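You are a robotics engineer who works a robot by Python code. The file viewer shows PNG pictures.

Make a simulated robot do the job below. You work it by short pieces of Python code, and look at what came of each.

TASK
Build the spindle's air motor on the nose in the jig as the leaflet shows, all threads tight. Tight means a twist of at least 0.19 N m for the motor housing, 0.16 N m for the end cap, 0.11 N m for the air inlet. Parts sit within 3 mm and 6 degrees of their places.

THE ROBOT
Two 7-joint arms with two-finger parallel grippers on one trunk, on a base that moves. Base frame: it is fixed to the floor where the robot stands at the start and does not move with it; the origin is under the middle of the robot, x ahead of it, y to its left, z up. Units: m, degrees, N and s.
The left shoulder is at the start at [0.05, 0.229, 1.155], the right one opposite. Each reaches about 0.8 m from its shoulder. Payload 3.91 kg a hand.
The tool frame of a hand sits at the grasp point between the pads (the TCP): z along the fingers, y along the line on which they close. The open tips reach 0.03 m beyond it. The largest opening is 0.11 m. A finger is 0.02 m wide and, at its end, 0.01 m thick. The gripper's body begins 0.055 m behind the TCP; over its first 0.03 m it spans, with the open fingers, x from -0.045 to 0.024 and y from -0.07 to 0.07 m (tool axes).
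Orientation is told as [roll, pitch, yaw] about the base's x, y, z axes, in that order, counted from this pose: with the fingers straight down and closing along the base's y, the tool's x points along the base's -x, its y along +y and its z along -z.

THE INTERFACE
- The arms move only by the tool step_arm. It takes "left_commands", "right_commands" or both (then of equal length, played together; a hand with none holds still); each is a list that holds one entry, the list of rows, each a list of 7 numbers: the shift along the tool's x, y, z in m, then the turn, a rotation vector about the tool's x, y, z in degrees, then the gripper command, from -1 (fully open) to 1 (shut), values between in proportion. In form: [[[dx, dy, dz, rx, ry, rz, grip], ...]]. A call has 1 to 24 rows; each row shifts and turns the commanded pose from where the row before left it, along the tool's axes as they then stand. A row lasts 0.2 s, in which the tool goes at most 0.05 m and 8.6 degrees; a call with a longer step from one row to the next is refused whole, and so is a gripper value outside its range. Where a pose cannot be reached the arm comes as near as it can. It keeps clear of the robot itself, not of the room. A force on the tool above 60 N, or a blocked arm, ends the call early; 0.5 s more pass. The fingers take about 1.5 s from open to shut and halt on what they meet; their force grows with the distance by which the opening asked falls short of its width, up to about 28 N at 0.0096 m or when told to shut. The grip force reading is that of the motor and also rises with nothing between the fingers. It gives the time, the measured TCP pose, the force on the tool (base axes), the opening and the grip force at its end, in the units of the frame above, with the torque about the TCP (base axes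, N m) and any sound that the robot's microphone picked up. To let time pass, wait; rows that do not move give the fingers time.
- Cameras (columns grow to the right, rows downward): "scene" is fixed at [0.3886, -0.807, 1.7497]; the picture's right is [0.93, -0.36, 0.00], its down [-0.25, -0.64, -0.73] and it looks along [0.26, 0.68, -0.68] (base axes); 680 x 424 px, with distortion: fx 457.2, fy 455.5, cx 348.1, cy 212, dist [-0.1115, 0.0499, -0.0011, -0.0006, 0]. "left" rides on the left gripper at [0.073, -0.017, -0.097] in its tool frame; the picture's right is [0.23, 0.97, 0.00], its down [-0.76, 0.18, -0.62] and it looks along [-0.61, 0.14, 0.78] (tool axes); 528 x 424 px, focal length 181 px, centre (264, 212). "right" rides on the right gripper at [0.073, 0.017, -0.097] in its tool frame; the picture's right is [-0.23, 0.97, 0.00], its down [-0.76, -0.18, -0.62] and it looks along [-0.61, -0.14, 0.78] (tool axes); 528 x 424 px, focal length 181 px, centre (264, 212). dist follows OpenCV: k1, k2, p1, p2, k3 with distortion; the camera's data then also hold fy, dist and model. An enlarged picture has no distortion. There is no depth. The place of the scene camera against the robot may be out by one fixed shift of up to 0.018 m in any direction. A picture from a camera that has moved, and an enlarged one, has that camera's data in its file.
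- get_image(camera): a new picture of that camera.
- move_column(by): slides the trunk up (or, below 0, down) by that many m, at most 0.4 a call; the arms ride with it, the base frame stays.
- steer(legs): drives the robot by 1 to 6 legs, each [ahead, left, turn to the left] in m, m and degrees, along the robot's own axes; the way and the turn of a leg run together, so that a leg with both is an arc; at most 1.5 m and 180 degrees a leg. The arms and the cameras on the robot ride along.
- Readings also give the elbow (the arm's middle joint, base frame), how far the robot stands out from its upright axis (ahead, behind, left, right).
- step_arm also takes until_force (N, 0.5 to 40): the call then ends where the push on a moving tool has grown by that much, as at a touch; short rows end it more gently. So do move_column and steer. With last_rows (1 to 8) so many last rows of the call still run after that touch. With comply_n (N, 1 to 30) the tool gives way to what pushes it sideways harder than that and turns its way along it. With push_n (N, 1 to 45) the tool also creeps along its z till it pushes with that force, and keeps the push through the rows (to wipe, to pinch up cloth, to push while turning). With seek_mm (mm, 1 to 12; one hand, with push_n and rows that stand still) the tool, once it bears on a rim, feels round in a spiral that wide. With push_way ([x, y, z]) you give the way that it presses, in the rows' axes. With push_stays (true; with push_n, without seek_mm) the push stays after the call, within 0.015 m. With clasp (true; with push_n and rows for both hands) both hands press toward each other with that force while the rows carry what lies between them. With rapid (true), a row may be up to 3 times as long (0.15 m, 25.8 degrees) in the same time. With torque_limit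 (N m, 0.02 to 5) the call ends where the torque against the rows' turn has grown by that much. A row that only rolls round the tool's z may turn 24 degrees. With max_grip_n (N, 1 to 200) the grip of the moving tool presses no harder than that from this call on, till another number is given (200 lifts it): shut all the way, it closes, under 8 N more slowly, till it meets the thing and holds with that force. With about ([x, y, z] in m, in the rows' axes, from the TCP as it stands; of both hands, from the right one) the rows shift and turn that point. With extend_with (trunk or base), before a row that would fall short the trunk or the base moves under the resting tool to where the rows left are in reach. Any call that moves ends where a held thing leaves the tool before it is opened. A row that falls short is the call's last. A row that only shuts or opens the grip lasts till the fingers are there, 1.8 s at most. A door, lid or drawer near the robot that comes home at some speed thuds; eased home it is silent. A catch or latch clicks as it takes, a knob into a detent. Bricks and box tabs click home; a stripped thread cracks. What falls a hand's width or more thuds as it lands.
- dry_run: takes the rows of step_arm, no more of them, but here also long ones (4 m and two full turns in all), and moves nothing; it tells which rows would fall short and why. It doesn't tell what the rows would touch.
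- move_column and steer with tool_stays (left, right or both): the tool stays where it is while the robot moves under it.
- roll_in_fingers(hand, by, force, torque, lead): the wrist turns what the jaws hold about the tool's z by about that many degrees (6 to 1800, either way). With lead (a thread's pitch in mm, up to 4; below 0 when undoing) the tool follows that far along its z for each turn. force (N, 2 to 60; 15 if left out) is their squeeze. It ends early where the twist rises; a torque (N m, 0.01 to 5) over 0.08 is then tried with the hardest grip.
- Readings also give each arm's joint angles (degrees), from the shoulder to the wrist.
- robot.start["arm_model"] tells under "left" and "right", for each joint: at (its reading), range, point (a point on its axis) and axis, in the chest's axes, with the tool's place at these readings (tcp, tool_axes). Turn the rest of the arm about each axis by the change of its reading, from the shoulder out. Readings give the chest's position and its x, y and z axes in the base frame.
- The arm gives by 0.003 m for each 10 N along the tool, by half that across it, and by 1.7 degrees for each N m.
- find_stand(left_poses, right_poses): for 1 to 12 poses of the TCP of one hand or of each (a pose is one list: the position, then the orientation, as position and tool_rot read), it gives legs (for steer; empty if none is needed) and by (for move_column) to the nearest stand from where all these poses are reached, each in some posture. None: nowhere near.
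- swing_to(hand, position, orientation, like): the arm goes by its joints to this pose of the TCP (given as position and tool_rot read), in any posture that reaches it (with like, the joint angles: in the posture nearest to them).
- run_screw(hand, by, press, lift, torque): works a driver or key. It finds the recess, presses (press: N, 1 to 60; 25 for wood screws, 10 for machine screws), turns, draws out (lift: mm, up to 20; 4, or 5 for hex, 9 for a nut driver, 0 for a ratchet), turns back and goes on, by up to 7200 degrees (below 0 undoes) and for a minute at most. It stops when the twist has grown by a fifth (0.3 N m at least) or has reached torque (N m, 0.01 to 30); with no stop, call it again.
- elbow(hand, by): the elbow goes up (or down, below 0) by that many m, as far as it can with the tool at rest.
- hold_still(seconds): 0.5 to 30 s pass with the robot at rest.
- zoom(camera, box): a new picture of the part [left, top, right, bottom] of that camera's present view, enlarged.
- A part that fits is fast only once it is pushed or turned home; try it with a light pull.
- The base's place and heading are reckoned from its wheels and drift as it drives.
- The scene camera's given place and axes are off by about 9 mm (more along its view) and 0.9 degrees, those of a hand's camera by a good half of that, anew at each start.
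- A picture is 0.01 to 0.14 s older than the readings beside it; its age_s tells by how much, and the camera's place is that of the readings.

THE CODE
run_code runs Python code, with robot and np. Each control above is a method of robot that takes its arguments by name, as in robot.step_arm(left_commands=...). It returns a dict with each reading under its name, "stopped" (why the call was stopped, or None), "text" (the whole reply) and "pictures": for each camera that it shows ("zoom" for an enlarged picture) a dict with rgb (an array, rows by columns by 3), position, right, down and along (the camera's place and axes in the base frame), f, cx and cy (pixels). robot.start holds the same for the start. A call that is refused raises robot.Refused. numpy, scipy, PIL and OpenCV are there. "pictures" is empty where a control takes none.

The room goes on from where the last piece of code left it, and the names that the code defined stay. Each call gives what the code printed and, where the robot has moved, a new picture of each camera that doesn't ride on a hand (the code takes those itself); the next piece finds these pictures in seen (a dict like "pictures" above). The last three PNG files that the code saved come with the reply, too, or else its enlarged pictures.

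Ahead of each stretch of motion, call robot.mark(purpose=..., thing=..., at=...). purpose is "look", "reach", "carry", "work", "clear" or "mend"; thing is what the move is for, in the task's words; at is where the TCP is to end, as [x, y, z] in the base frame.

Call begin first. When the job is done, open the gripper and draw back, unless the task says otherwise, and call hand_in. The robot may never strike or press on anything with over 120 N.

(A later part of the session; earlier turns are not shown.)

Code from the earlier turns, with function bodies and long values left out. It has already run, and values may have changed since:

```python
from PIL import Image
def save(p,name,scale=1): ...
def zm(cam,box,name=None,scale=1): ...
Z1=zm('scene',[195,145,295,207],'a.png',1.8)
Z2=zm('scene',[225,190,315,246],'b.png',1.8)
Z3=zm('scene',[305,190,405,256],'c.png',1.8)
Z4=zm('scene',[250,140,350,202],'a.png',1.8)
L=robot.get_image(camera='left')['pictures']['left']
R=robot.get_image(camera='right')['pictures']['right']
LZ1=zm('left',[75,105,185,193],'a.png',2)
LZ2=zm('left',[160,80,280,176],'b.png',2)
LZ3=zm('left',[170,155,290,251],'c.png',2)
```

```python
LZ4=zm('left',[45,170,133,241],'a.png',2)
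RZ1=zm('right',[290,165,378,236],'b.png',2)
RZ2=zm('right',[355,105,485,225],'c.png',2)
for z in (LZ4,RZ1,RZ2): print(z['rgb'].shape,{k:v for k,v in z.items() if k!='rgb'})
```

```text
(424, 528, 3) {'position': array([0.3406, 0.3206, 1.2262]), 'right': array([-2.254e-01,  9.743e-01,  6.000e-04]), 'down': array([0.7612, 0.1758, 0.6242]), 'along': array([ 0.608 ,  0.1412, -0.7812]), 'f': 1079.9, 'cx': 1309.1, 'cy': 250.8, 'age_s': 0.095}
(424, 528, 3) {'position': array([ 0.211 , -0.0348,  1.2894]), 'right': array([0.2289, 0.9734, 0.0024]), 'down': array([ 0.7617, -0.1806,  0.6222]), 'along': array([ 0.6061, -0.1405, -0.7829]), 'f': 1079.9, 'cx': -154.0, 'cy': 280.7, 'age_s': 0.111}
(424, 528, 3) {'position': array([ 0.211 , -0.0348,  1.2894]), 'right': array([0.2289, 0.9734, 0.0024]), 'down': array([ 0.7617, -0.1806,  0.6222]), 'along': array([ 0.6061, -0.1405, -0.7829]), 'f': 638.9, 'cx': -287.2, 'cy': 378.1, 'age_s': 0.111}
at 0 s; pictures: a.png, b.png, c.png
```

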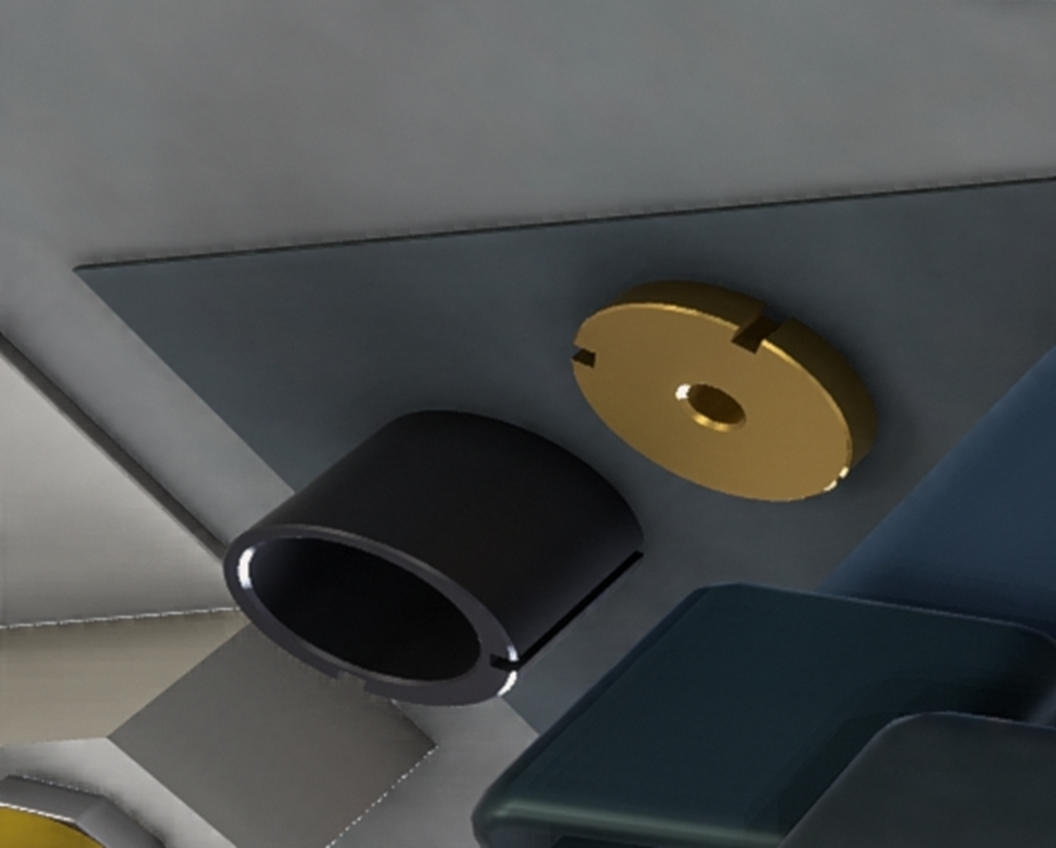

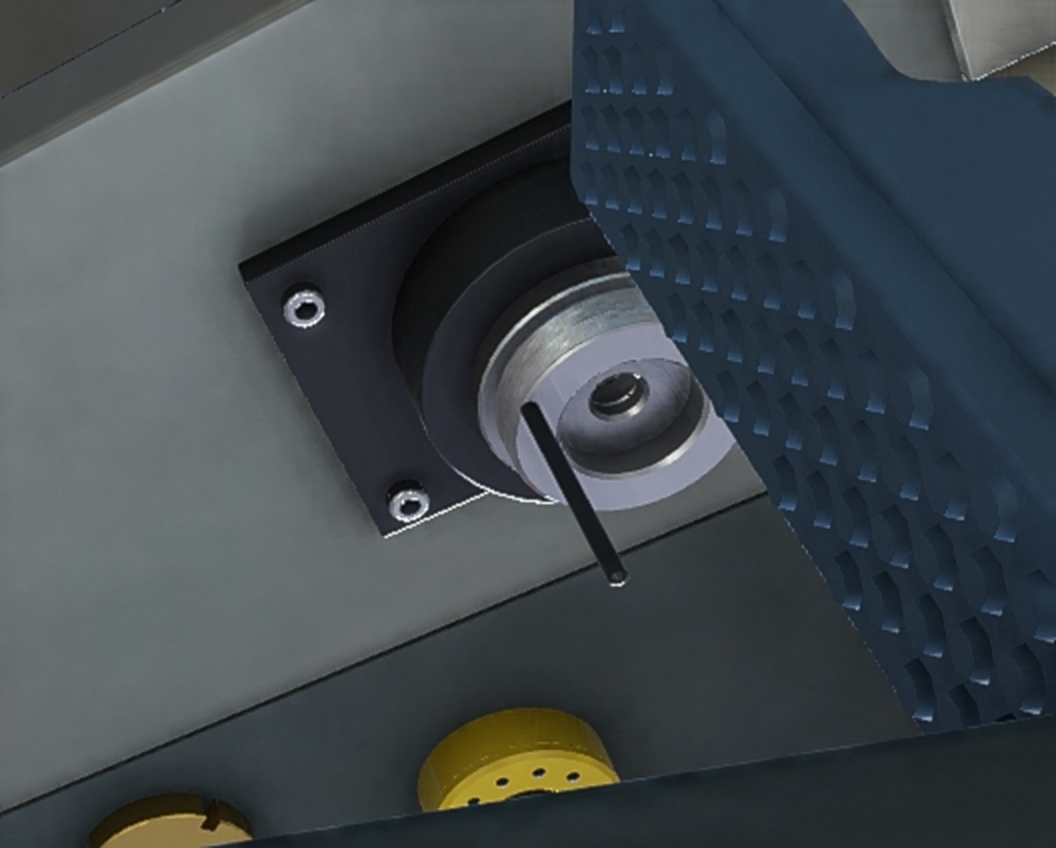

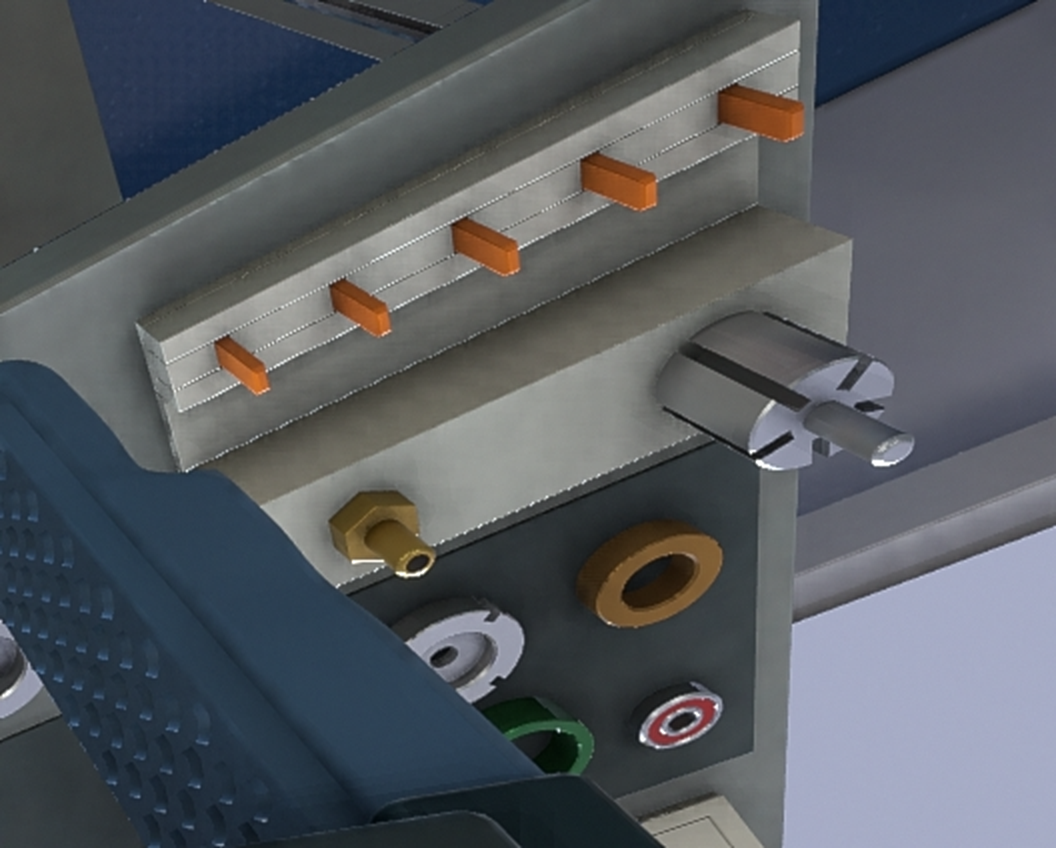

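```python
from scipy.optimize import least_squares
from scipy.spatial.transform import Rotation as Rot
np.set_printoptions(precision=4,suppress=True,linewidth=160)
def camR(p): 
    M=np.array([p['right'],p['down'],p['along']],float).T
    U,_,Vt=np.linalg.svd(M); return U@Vt
def nrm(p,u,v,s=1): return np.array([(u/s-p['cx'])/p['f'],(v/s-p['cy'])/p['f']])
obs=[]
def ob(name,cam,p,s,u,v): obs.append((name,cam,p,nrm(p,u,v,s)))
for n,u,v in [('A',328,357),('B',599,633),('C',880,481),('p1t',428,32),('p2t',527,126),('p1b',464,253),('p2b',561,347)]: ob(n,'s',Z2,1.8,u,v)
for n,u,v in [('A',739,200),('B',238,257),('p1t',283,523),('p2t',68,545),('p1b',500,395),('p2b',314,413)]: ob(n,'l',LZ1,2,u,v)
for n,u,v in [('B',305,309),('C',408,505),('p2t',618,578),('p2b',530,408)]: ob(n,'r',RZ1,2,u,v)
for n,u,v in [('rot',407,104),('inl',647,414),('b1',1108,96),('muf',850,227),('rp',1005,352),('m1',634,259),('m2',1185,12),('k1',299,285),('k2',665,638),('v5',147,382),('v3',289,525)]: ob(n,'s',Z1,1.8,u,v)
for n,u,v in [('rot',823,746),('inl',315,722),('k1',990,479),('k2',136,570),('v5',876,200),('v3',482,248)]: ob(n,'l',LZ2,2,u,v)
for n,u,v in [('b1',862,567),('muf',802,332),('rp',545,357),('m1',940,151),('m2',969,649)]: ob(n,'l',LZ3,2,u,v)
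for n,u,v in [('rot',893,448),('inl',417,562),('b1',682,719),('muf',658,579),('m2',752,750),('k1',851,240),('v5',795,122),('v3',511,260)]: ob(n,'r',RZ2,2,u,v)
for n,u,v in [('fp',450,478),('cyl',742,513)]: ob(n,'s',Z3,1.8,u,v)
for n,u,v in [('fp',712,406),('cyl',371,613)]: ob(n,'l',LZ4,2,u,v)
names=sorted(set(o[0] for o in obs))
def tri(rays):
    A=np.zeros((3,3));b=np.zeros(3)
    for o,d in rays:
        d=d/np.linalg.norm(d);M=np.eye(3)-np.outer(d,d);A+=M;b+=M@o
    return np.linalg.solve(A,b)
P0={n:tri([(np.array(o[2]['position']),camR(o[2])@np.r_[o[3],1]) for o in obs if o[0]==n]) for n in names}
cams=['s','l','r']
def res(x):
    out=[]
    for n,c,p,uv in obs:
        k=cams.index(c);d=x[6*k:6*k+6]
        Rm=Rot.from_rotvec(d[3:]).as_matrix()@camR(p);t=np.array(p['position'])+d[:3]
        X=x[18+3*names.index(n):][:3];q=Rm.T@(X-t)
        out+=list((q[:2]/q[2]-uv)*p['f']/0.8)
    for k,(a,b) in enumerate([(0.006,0.009),(0.003,0.005),(0.003,0.005)]):
        out+=list(x[6*k:6*k+3]/a)+list(x[6*k+3:6*k+6]/b)
    return np.array(out)
x0=np.r_[np.zeros(18),np.concatenate([P0[n] for n in names])]
sol=least_squares(res,x0)
print(sol.x[:18].reshape(3,6), np.abs(sol.fun).max(), sol.cost)
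P1={n:sol.x[18+3*i:21+3*i] for i,n in enumerate(names)}
for n in names: print(n,P0[n],P1[n])
```

```text
[[ 0.0072 -0.006  -0.0086 -0.0001  0.0004 -0.002 ]
 [-0.003  -0.0007 -0.0015  0.0002 -0.0075 -0.0001]
 [ 0.0012  0.0022  0.0036 -0.0052  0.0029 -0.0051]] 1.506455425790758 20.73259041812355
A [0.4616 0.1442 0.8778] [0.4678 0.1386 0.8674]
B [0.4947 0.0457 0.875 ] [0.5007 0.0418 0.8673]
C [0.5527 0.0624 0.8804] [0.5637 0.063  0.8671]
b1 [0.6345 0.3984 0.8748] [0.6453 0.4016 0.8633]
cyl [ 0.7271 -0.0572  0.8984] [ 0.7346 -0.0662  0.8925]
fp [0.6792 0.0023 0.8715] [ 0.687  -0.0059  0.8642]
inl [0.4858 0.2339 0.9326] [0.4922 0.233  0.9242]
k1 [0.4194 0.3527 0.9045] [0.4253 0.3551 0.894 ]
k2 [0.4757 0.1932 0.9047] [0.4824 0.1884 0.8935]
m1 [0.5025 0.3863 0.8704] [0.5114 0.3891 0.854 ]
m2 [0.6674 0.4411 0.8666] [0.679  0.4456 0.8544]
muf [0.5563 0.3628 0.8778] [0.5653 0.3654 0.8663]
p1b [0.4899 0.1196 0.919 ] [0.4964 0.113  0.9095]
p1t [0.4902 0.1208 0.9757] [0.4968 0.1131 0.9669]
p2b [0.5016 0.0828 0.917 ] [0.5078 0.0793 0.9096]
p2t [0.5023 0.083  0.9734] [0.5083 0.0793 0.967 ]
rot [0.4528 0.3294 0.966 ] [0.4593 0.3309 0.9567]
rp [0.5801 0.3008 0.8787] [0.5898 0.2995 0.8656]
v3 [0.4016 0.2555 0.9068] [0.4067 0.2553 0.8981]
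v5 [0.3786 0.3216 0.9072] [0.3834 0.3228 0.8979]
at 0 s; pictures: none, as the robot has not moved
```

```python
F1=zm('scene',[150,20,270,135],'a.png',1.8)
F2=zm('scene',[0,200,360,424],'b.png',1.6)
F3=zm('left',[100,140,420,300],'c.png',2)
```

```text
at 0 s; pictures: a.png, b.png, c.png
```

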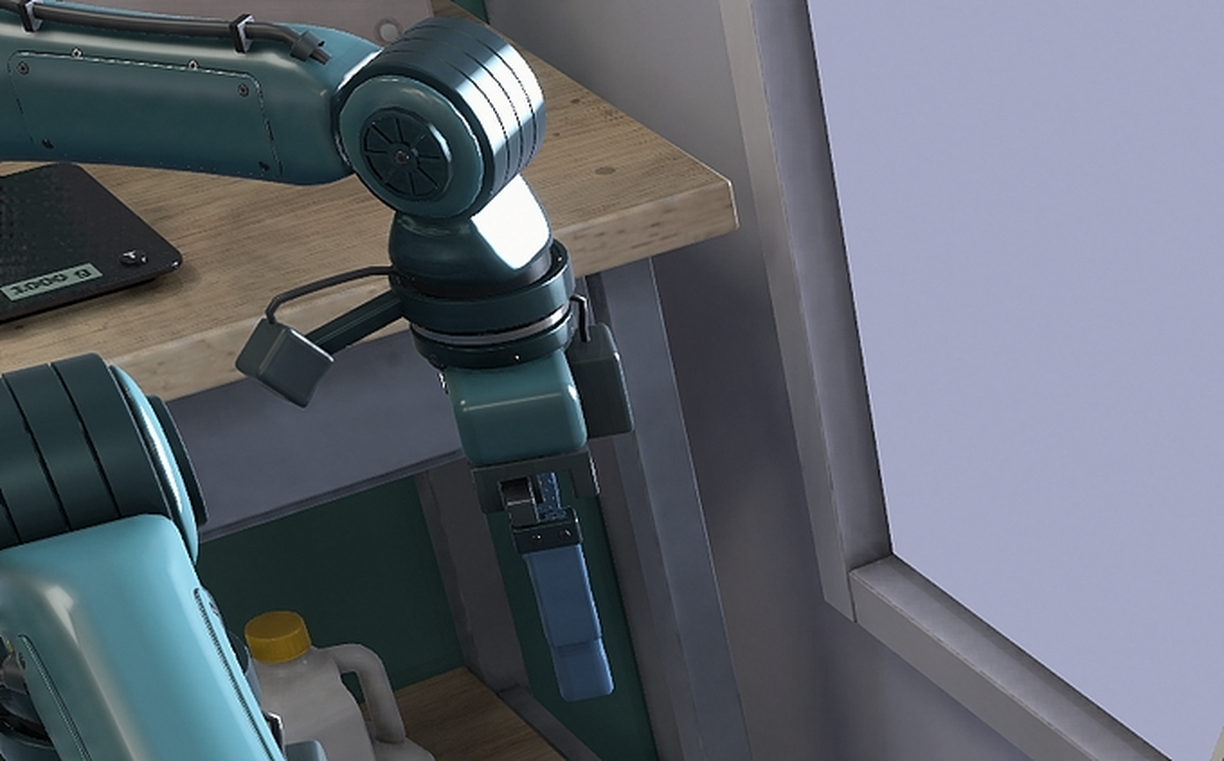

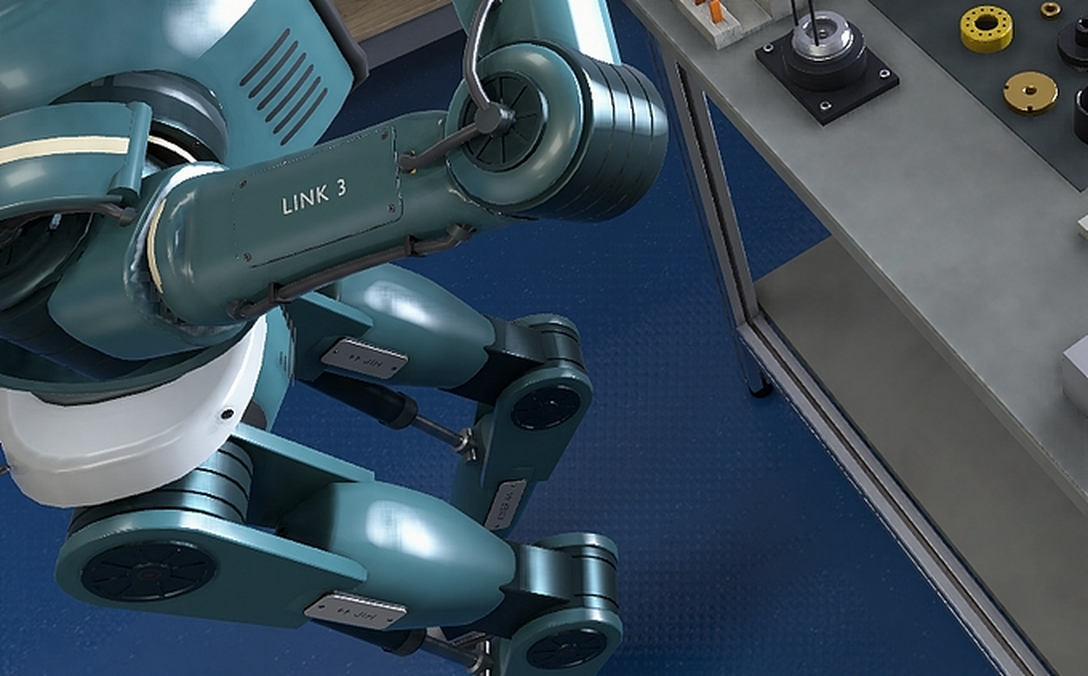

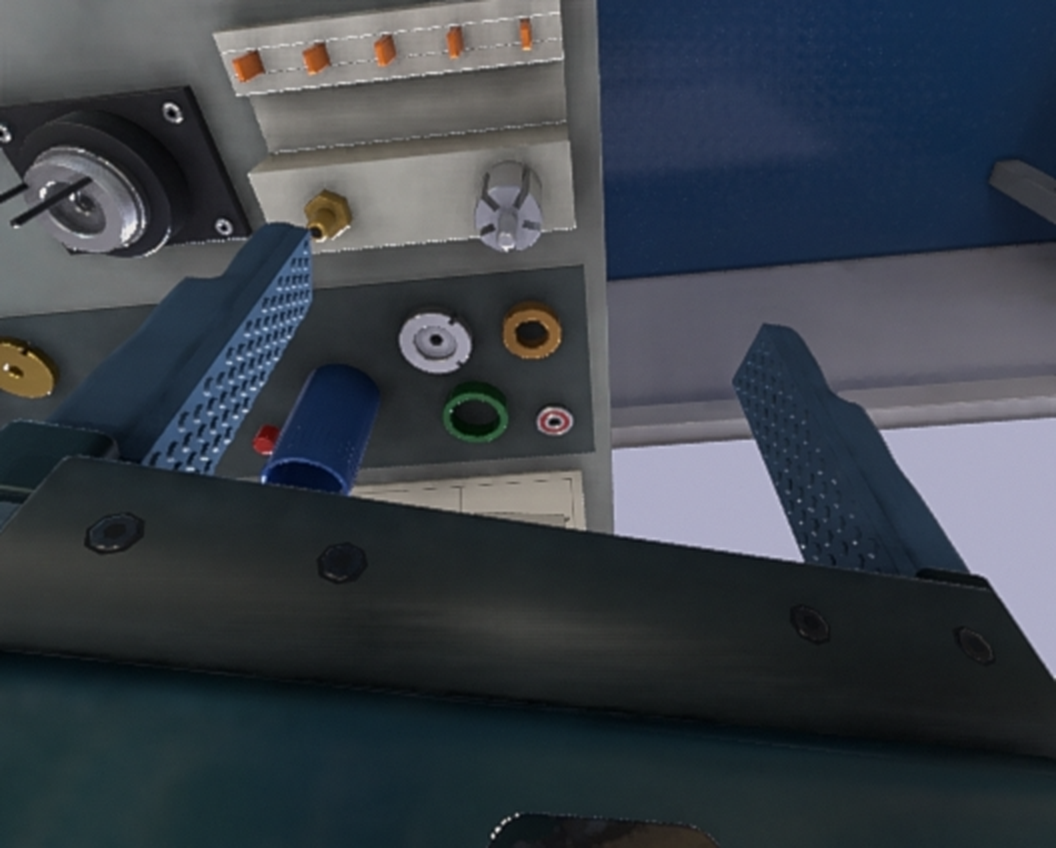

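```python
import cv2
from scipy import ndimage as ndi
from PIL import ImageDraw
CAL={'s':sol.x[0:6].copy()}
class Cam:
    def __init__(s,p,R,t): s.p=p;s.R=R;s.t=t;s.f=p['f'];s.cx=p['cx'];s.cy=p['cy'];s.img=np.asarray(p['rgb']).astype(np.float32)
    def proj(s,X):
        q=(np.asarray(X,float)-s.t)@s.R
        return np.stack([s.f*q[...,0]/q[...,2]+s.cx,s.f*q[...,1]/q[...,2]+s.cy],-1)
    def ray(s,u,v,sc=1):
        d=s.R@np.array([(u/sc-s.cx)/s.f,(v/sc-s.cy)/s.f,1]);return d/np.linalg.norm(d)
    def at(s,u,v,z,sc=1):
        d=s.ray(u,v,sc);return s.t+d*(z-s.t[2])/d[2]
    def samp(s,uv):
        uv=np.asarray(uv,np.float32)
        return np.stack([ndi.map_coordinates(s.img[...,k],[uv[...,1]-0.5,uv[...,0]-0.5],order=1,mode='nearest') for k in range(3)],-1)
def wcam(p,d): return Cam(p,Rot.from_rotvec(d[3:]).as_matrix()@camR(p),np.array(p['position'])+d[:3])
def ortho(c,ctr,half=0.035,n=420,grid=0.005,gain=1.0):
    # picture: up = +x, left = +y
    a=(np.arange(n)+0.5)/n*2*half-half
    X=np.zeros((n,n,3));X[...,0]=ctr[0]-a[:,None];X[...,1]=ctr[1]-a[None,:];X[...,2]=ctr[2]
    im=c.samp(c.proj(X))
    im=255*(np.clip(im,0,255)/255)**(1/gain)
    im=Image.fromarray(im.astype(np.uint8));d=ImageDraw.Draw(im)
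    if grid:
        k=int(half/grid)
        for i in range(-k,k+1):
            for j in range(-k,k+1):
                u=n/2+i*grid/half*n/2;v=n/2+j*grid/half*n/2
                d.point([(u,v),(u-1,v),(u,v-1),(u-1,v-1)],fill=(0,255,255) if (i or j) else (255,0,255))
    return im
def tile(ims,name,cols=3):
    w=max(i.width for i in ims);h=max(i.height for i in ims);rows=(len(ims)+cols-1)//cols
    T=Image.new('RGB',(w*min(cols,len(ims)),h*rows))
    for k,i in enumerate(ims): T.paste(i,((k%cols)*w,(k//cols)*h))
    T.save(name)
S1,S2,S3,S4=[wcam(z,CAL['s']) for z in (Z1,Z2,Z3,Z4)]
ZM=0.856
def cylm(c,sc,top,ftop,fbot,left,right,zb=ZM):
    # top centre px, front top px, front bottom px, left and right px of the top
    B=c.at(*fbot,zb,sc); d=c.ray(*ftop,sc)
    t=np.linalg.norm((B-c.t)[:2])/np.linalg.norm(d[:2]); zt=c.t[2]+d[2]*t
    C=c.at(*top,zt,sc); D=np.linalg.norm(c.at(*left,zt,sc)-c.at(*right,zt,sc))
    return C,D*1000,(zt-zb)*1000
print('fp',cylm(S3,1.8,(450,478),(450,561),(452,584),(342,482),(560,482)))
print('cyl',cylm(S3,1.8,(742,513),(742,595),(738,708),(628,513),(857,513)))
print('b2',cylm(S3,1.8,(982,474),(982,520),(981,542),(919,476),(1046,476)))
print('collar',cylm(S3,1.8,(531,147),(531,174),(531,195),(492,148),(571,148)))
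print('cover',cylm(S3,1.8,(272,203),(272,277),(274,327),(168,207),(377,207)))
print('b1',cylm(S4,1.8,(438,152),(438,188),(439,208),(383,155),(494,155)))
print('muf',cylm(S4,1.8,(175,283),(176,332),(179,365),(95,285),(257,285)))
print('rp',cylm(S4,1.8,(333,411),(333,476),(335,507),(231,413),(435,413)))
print('hous',cylm(S4,1.8,(654,209),(656,282),(680,608),(533,210),(776,210)))
print('red',cylm(S4,1.8,(972,574),(972,599),(973,647),(936,576),(1009,576)))
print('green',cylm(S4,1.8,(515,260),(515,319),(517,365),(417,260),(613,260)))
print('capflange',cylm(S3,1.8,(679,277),(679,355),(680,405),(559,277),(799,277)))
tile([ortho(S2,[0.516,0.101,0.9095]),ortho(S3,P1['fp']),ortho(S3,P1['cyl'],gain=2),ortho(S4,P1['rp']),ortho(S1,[*P1['rot'][:2],0.93]),ortho(S1,[*P1['inl'][:2],0.905])],'a.png')
```

```text
fp (array([ 0.687 , -0.0056,  0.8637]), np.float64(50.97103855203049), np.float64(7.72966670693076))
cyl (array([ 0.7345, -0.0668,  0.8933]), np.float64(51.42618645402758), np.float64(37.288057923150156))
b2 (array([ 0.8038, -0.049 ,  0.8634]), np.float64(29.738011933220296), np.float64(7.361608954697618))
collar (array([0.7467, 0.0961, 0.8631]), np.float64(19.76720833418018), np.float64(7.09302481744456))
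cover (array([0.6764, 0.0899, 0.8727]), np.float64(51.0973010109152), np.float64(16.74074089238875))
b1 (array([0.6457, 0.4023, 0.8625]), np.float64(29.829553435296667), np.float64(6.524500660674448))
muf (array([0.5652, 0.3652, 0.8666]), np.float64(42.1141695234802), np.float64(10.607883882928881))
rp (array([0.5901, 0.2992, 0.8659]), np.float64(51.64117541046324), np.float64(9.894755490171825))
hous (array([0.6608, 0.2326, 0.9557]), np.float64(57.66616263162786), np.float64(99.70384005376032))
red (array([0.7177, 0.1741, 0.8713]), np.float64(17.752224943700114), np.float64(15.311915823751686))
green (array([0.6492, 0.3373, 0.8708]), np.float64(50.9806163261382), np.float64(14.806395975891174))
capflange (array([0.7592, 0.0297, 0.8727]), np.float64(57.84256516635657), np.float64(16.701938607528554))
at 0 s; pictures: a.png
```

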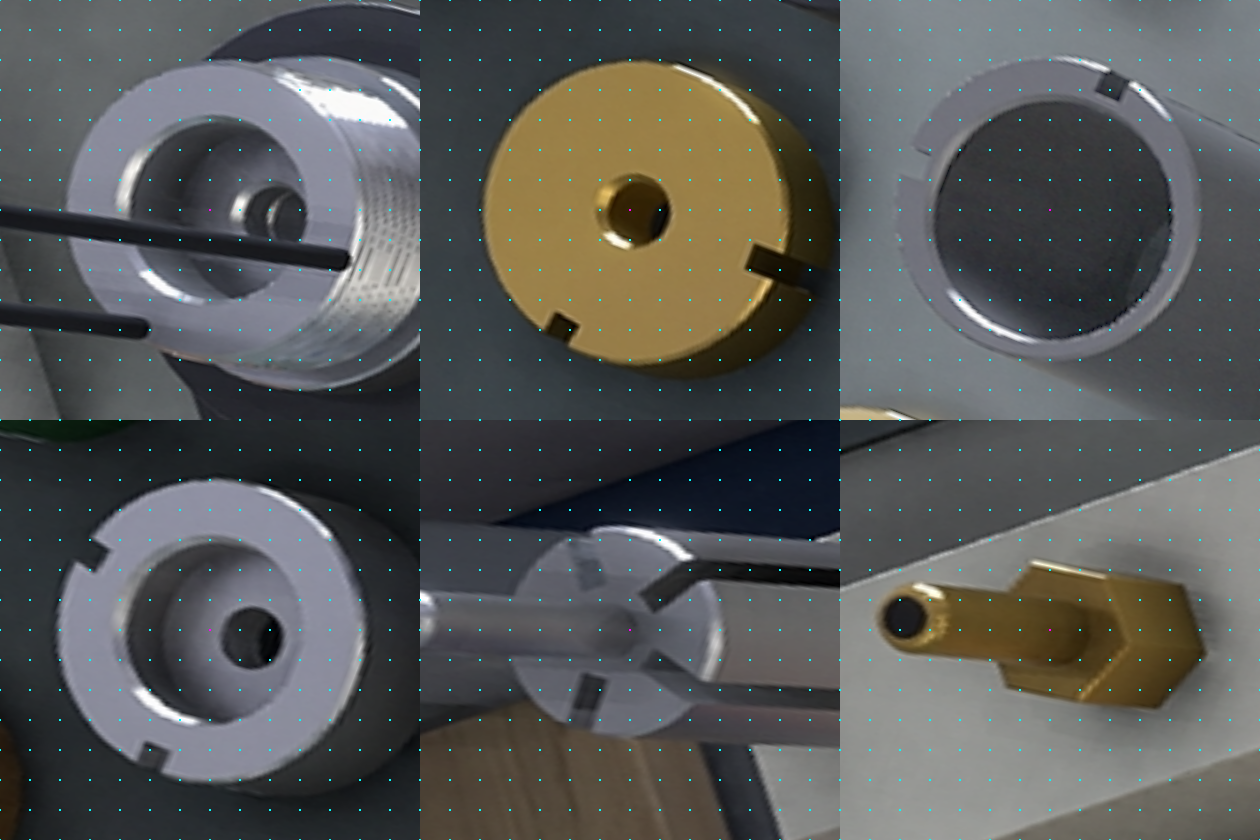

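```python
import time
cF2=wcam(F2,CAL['s']); cR=wcam(R,sol.x[12:18]); cL=wcam(L,sol.x[6:12])
def tri2(*a): return tri([(c.t,c.ray(u,v,s)) for c,u,v,s in a])
print('knee R',tri2((cF2,612,580,1.6),(cR,465,140,2)))
print('knee L',tri2((cF2,578,350,1.6),(cR,630,92,2)))
print('shelf corner',tri2((cF2,748,320,1.6),(cR,678,180,2)))
e=[cL.at(557,130,0.853,2),cL.at(0,203,0.853,2),cR.at(922,178,0.853,2),cR.at(420,443,0.853,2)]
print(e)
d=P1['k1']-P1['k2']; print(np.degrees(np.arctan2(d[1],d[0]))-90); d=P1['A']-P1['B']; print(np.degrees(np.arctan2(d[1],d[0]))-90);d=P1['m2']-P1['m1']; print(np.degrees(np.arctan2(d[1],d[0])))
TH=np.radians(19.0);J=np.array([0.5155,0.1005])
def uv(p): d=np.asarray(p)[:2]-J; return np.array([d[0]*np.cos(TH)+d[1]*np.sin(TH),-d[0]*np.sin(TH)+d[1]*np.cos(TH)])
def xy(u,v): return J+np.array([u*np.cos(TH)-v*np.sin(TH),u*np.sin(TH)+v*np.cos(TH)])
print([uv(p) for p in e], uv([0,0]), uv(tri2((cF2,748,320,1.6),(cR,678,180,2))))
G=zm('scene',[280,40,470,240],'a.png',1.8); cG=wcam(G,CAL['s'])
print(robot.start['text'])
```

```text
knee R [ 0.1934 -0.1417  0.4925]
knee L [0.1944 0.142  0.4868]
shelf corner [0.3773 0.3017 0.23  ]
[array([0.332, 0.342, 0.853]), array([ 0.4915, -0.125 ,  0.853 ]), array([0.3355, 0.3439, 0.853 ]), array([ 0.5484, -0.2951,  0.853 ])]
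18.936789456851713
18.779218483003007
18.610427722450783
[array([-0.0949,  0.2881]), array([-0.0961, -0.2054]), array([-0.091 ,  0.2887]), array([-0.0976, -0.3847])] [-0.5201  0.0728] [-0.0652  0.2353]
time_s: 0.0
left_position: [0.4125, 0.3384, 1.1292]
left_tool_rot: [0.1, 0.0, 0.0]
left_ft_force: [0.2, -1.0, 0.2]
left_ft_torque: [-0.01, -0.01, -0.03]
left_finger_gap: 0.1101
left_gripper_force: 0.1
left_joint angles: [-26.0, 124.9, 36.6, 102.5, 121.4, -88.5, 30.8]
left_elbow: [0.1449, 0.4767, 1.3154]
right_position: [0.2836, -0.0525, 1.1921]
right_tool_rot: [0.0, 0.0, -0.1]
right_ft_force: [0.7, 0.3, -0.9]
right_ft_torque: [0.01, -0.01, 0.0]
right_finger_gap: 0.1098
right_gripper_force: 0.1
right_joint angles: [111.2, 21.9, -65.2, 112.7, -57.3, 110.0, -78.7]
right_elbow: [0.3217, -0.3279, 1.2689]
trunk travel left (down, up): [-0.375, 0.128]
robot x, y, heading: [0.0002, 0.0005, 0.0]
stands out: [0.46, 0.295, 0.55, 0.392]
chest position: [0.0003, 0.0005, 1.1552]
chest axes: [[1.0, 0.0, 0.0], [0.0, 1.0, 0.0], [0.0, 0.0, 1.0]]
at 0 s; pictures: a.png
```

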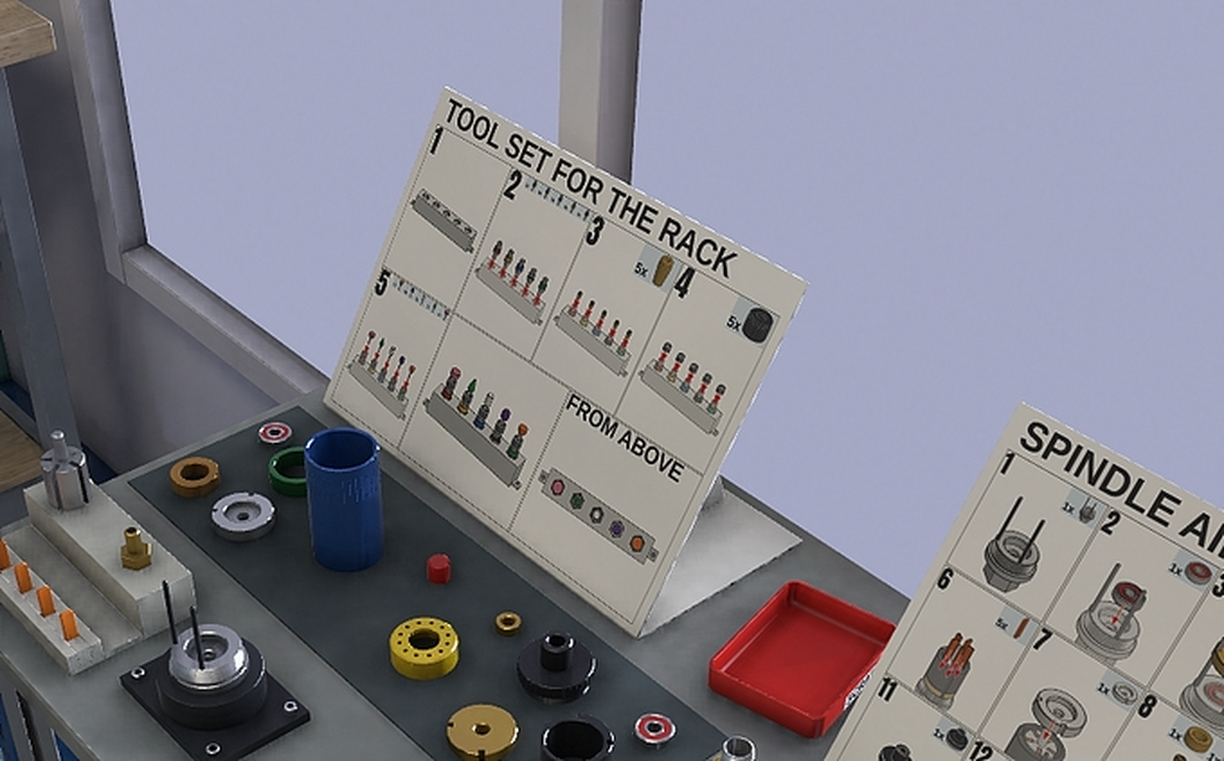

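```python
# rectify leaflet panels by a homography of the sheet
big=zm('scene',[425,140,655,350])
def und(p,u,v,s=1): return nrm(p,u,v,s)
src=np.array([und(big,232,14),und(big,565,191),und(big,403,413),und(big,122,208)],np.float32)
dst=np.array([[0,0],[1,0],[1,1],[0,1]],np.float32)
H=cv2.getPerspectiveTransform(dst,src)
sc0=robot.start['pictures']['scene']
def panel(x0,y0,x1,y1,n=620):
    a=np.linspace(0,1,n);g=np.stack(np.meshgrid(x0+(x1-x0)*a,y0+(y1-y0)*a),-1).astype(np.float32)
    q=cv2.perspectiveTransform(g.reshape(-1,1,2),H).reshape(n,n,2)
    m=q.reshape(-1,2).mean(0);r2=m@m;k=1-0.1115*r2+0.0499*r2*r2
    cu,cv_=348.1+457.2*m[0]*k,212+455.5*m[1]*k
    z=zm('scene',[cu-56,cv_-35,cu+56,cv_+35])
    mp=q*z['f']+np.array([z['cx'],z['cy']])-0.5
    return Image.fromarray(cv2.remap(np.asarray(z['rgb']).astype(np.uint8),mp[...,0].astype(np.float32),mp[...,1].astype(np.float32),cv2.INTER_CUBIC))
def pn(k):
    i,j=(k-1)%5,(k-1)//5
    return panel(0.02+i*0.192-0.01,0.115+j*0.285-0.01,0.02+(i+1)*0.192+0.01,0.115+(j+1)*0.285+0.01)
tile([pn(3),pn(4),pn(5),pn(6)],'a.png',2)
tile([pn(7),pn(8),pn(12),pn(13)],'b.png',2)
```

```text
at 0 s; pictures: a.png, b.png
```

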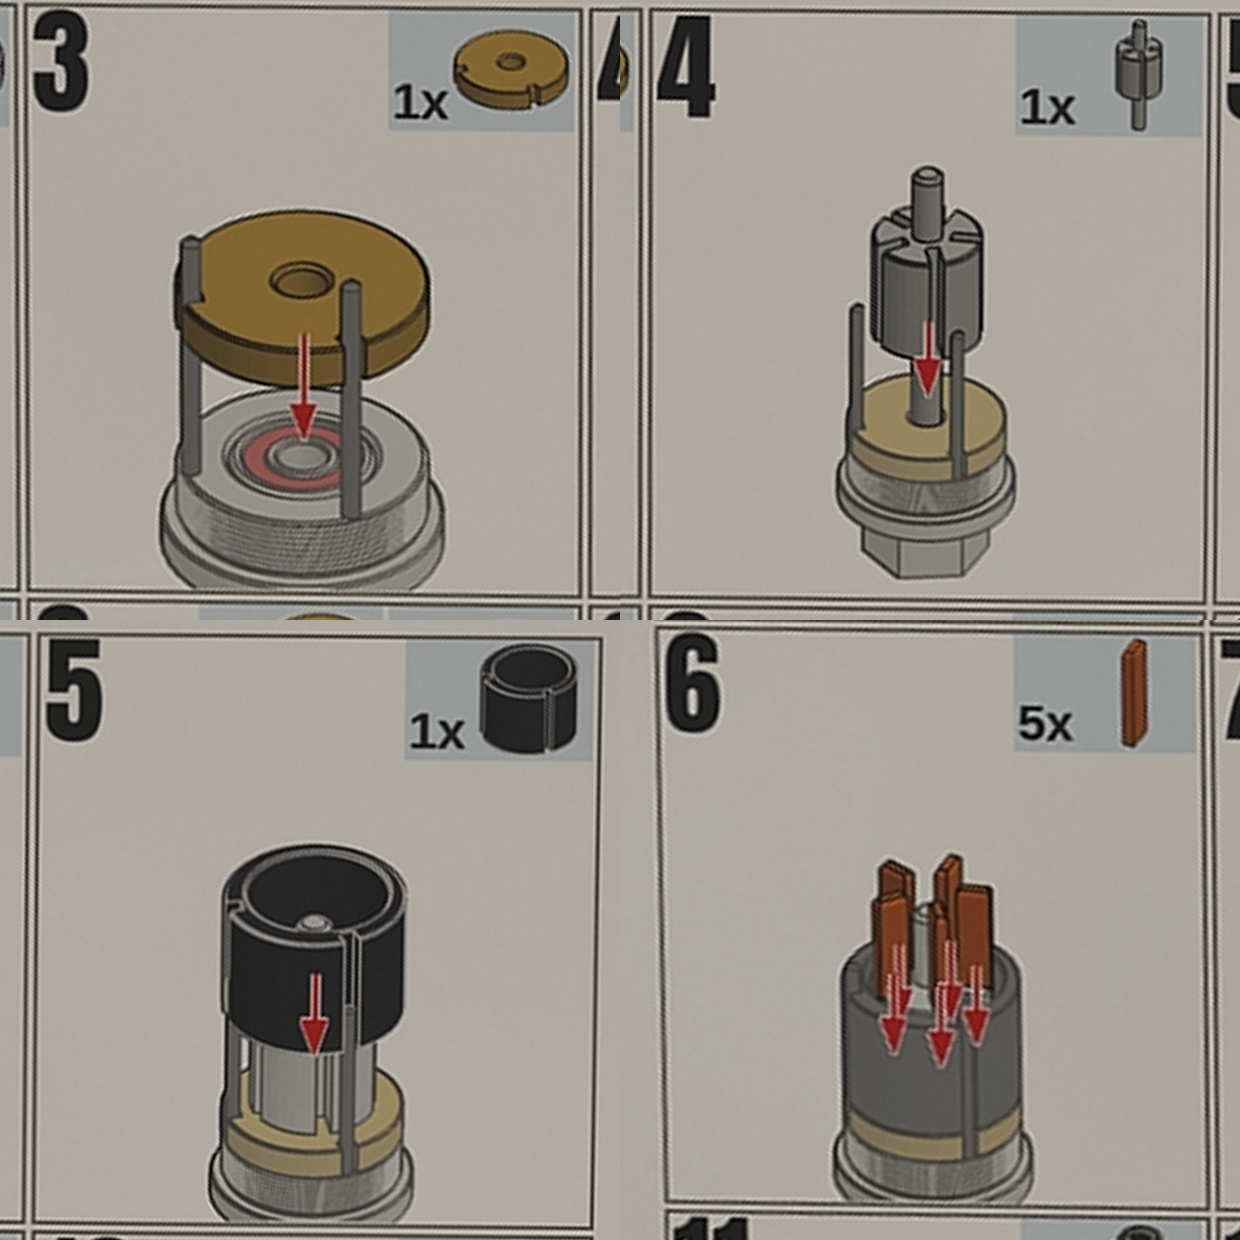

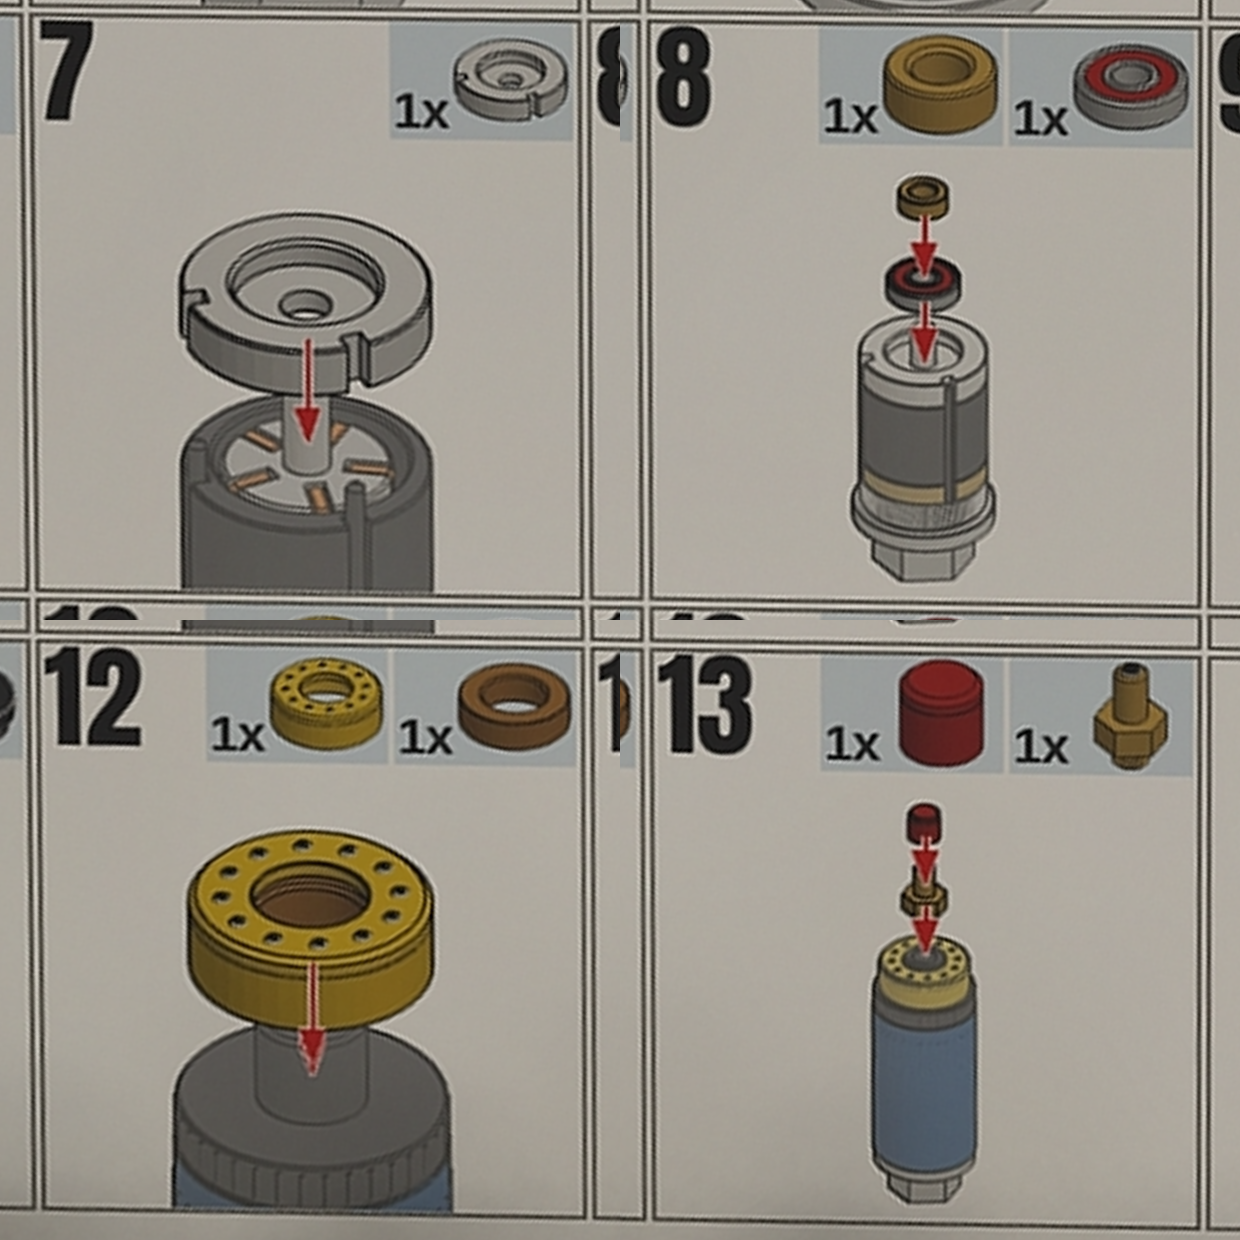

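```python
tgt=xy(-0.345,-0.229); print(tgt)
h=np.radians(19/2); al=np.array([[np.cos(h),np.sin(h)],[-np.sin(h),np.cos(h)]])@tgt/(np.sin(h)/h); print(al)
robot.mark(purpose='reach',thing='front bearing',at=[0.54,0.225,1.13])
r=robot.steer(legs=[[float(al[0]),float(al[1]),19.0]]); print(r['text']); last=r
```

```text
[ 0.2639 -0.2283]
[ 0.2236 -0.27  ]
time_s: 6.8
left_position: [0.5173, 0.2459, 1.1287]
left_tool_rot: [0.0, -0.1, 16.1]
left_ft_force: [0.6, -0.2, 0.9]
left_ft_torque: [0.04, 0.01, 0.0]
left_finger_gap: 0.1101
left_gripper_force: 0.1
left_joint angles: [-26.0, 124.9, 36.6, 102.5, 121.4, -88.5, 30.8]
left_elbow: [0.2214, 0.3076, 1.3193]
right_position: [0.5002, -0.1631, 1.1937]
right_tool_rot: [0.1, -0.1, 15.9]
right_ft_force: [-0.1, -0.3, -0.2]
right_ft_torque: [-0.05, 0.01, 0.02]
right_finger_gap: 0.1098
right_gripper_force: 0.1
right_joint angles: [111.2, 21.9, -65.2, 112.7, -57.3, 110.0, -78.7]
right_elbow: [0.6106, -0.4175, 1.2669]
trunk travel left (down, up): [-0.375, 0.128]
robot x, y, heading: [0.2125, -0.1919, 16.3]
stands out: [0.46, 0.295, 0.55, 0.392]
chest position: [0.2139, -0.193, 1.1553]
chest axes: [[0.961, 0.2766, 0.0], [-0.2766, 0.961, 0.0], [0.0, 0.0, 1.0]]
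stops so far: 1
stopped in leg 1: the robot was blocked (the scanner: something stands in the base's way); the commanded pose is now the measured one
at 7 s; pictures: scene
```

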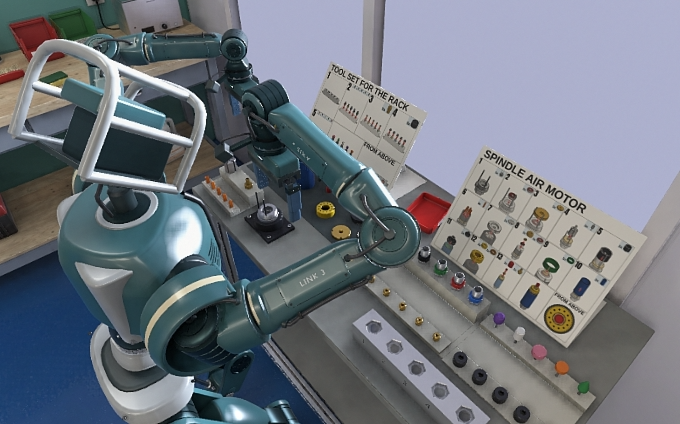

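```python
L2=robot.get_image(camera='left'); print(L2['text']); L2=L2['pictures']['left']; save(L2,'a.png',2)
R2=robot.get_image(camera='right')['pictures']['right']; save(R2,'b.png',2)
for p in (L,L2,R,R2): print({k:v for k,v in p.items() if k!='rgb'})
R0=np.diag([-1.,1,-1])
def Rof(rpy): return Rot.from_euler('xyz',rpy,degrees=True).as_matrix()@R0
def Ry_(yaw): return Rof([0,0,yaw])
def rel(p0,Ra,p1,Rb,g): return [*(Ra.T@(np.asarray(p1)-p0)),*np.degrees(Rot.from_matrix(Ra.T@Rb).as_rotvec()),g]
p0=np.array(last['left_position']);Ra=Rof(last['left_tool_rot'])
for nm,p,yw in [('b1',[0.6457,0.4023,0.888],19),('b2',[0.8038,-0.049,0.888],19),('b2up',[0.8038,-0.049,0.95],19)]:
    d=robot.dry_run(left_commands=[[[float(x) for x in rel(p0,Ra,p,Ry_(yw),-1)]]]); print(nm,d['text'])
```

```text
taken
{'position': array([0.3406, 0.3206, 1.2262]), 'right': array([-0.2254,  0.9743,  0.0006]), 'down': array([0.7612, 0.1758, 0.6242]), 'along': array([ 0.608 ,  0.1412, -0.7812]), 'f': 180.8, 'cx': 264.0, 'cy': 212.0, 'age_s': 0.095}
{'position': array([0.4536, 0.2097, 1.2256]), 'right': array([-0.4894,  0.8721,  0.0005]), 'down': array([0.681 , 0.3819, 0.6248]), 'along': array([ 0.5447,  0.3062, -0.7807]), 'f': 180.8, 'cx': 264.0, 'cy': 212.0, 'age_s': 0.095}
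{'position': array([ 0.211 , -0.0348,  1.2894]), 'right': array([0.2289, 0.9734, 0.0024]), 'down': array([ 0.7617, -0.1806,  0.6222]), 'along': array([ 0.6061, -0.1405, -0.7829]), 'f': 180.8, 'cx': 264.0, 'cy': 212.0, 'age_s': 0.111}
{'position': array([ 0.4259, -0.1687,  1.2901]), 'right': array([-0.0498,  0.9988,  0.0024]), 'down': array([0.7803, 0.0374, 0.6243]), 'along': array([ 0.6234,  0.033 , -0.7812]), 'f': 180.8, 'cx': 264.0, 'cy': 212.0, 'age_s': 0.111}
b1 left hand would fall short: row 1 (row 1: joint 1, 2 at its end (1 is at the shoulder); short by 0.034 m and 0.0 degrees; another posture of the arm reaches the last pose; with extend_with the robot looks for a place from which the rows are in reach)
b2 left hand would fall short: row 1 (row 1: joint 1, 2 at its end (1 is at the shoulder); short by 0.254 m and 1.0 degrees; the last pose is in reach with the trunk moved by -0.05 m; with extend_with the robot looks for a place from which the rows are in reach)
b2up left hand would fall short: row 1 (row 1: joint 1, 2 at its end (1 is at the shoulder); short by 0.236 m and 1.0 degrees; another posture of the arm reaches the last pose; with extend_with the robot looks for a place from which the rows are in reach)
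at 7 s; pictures: scene, a.png, b.png
```

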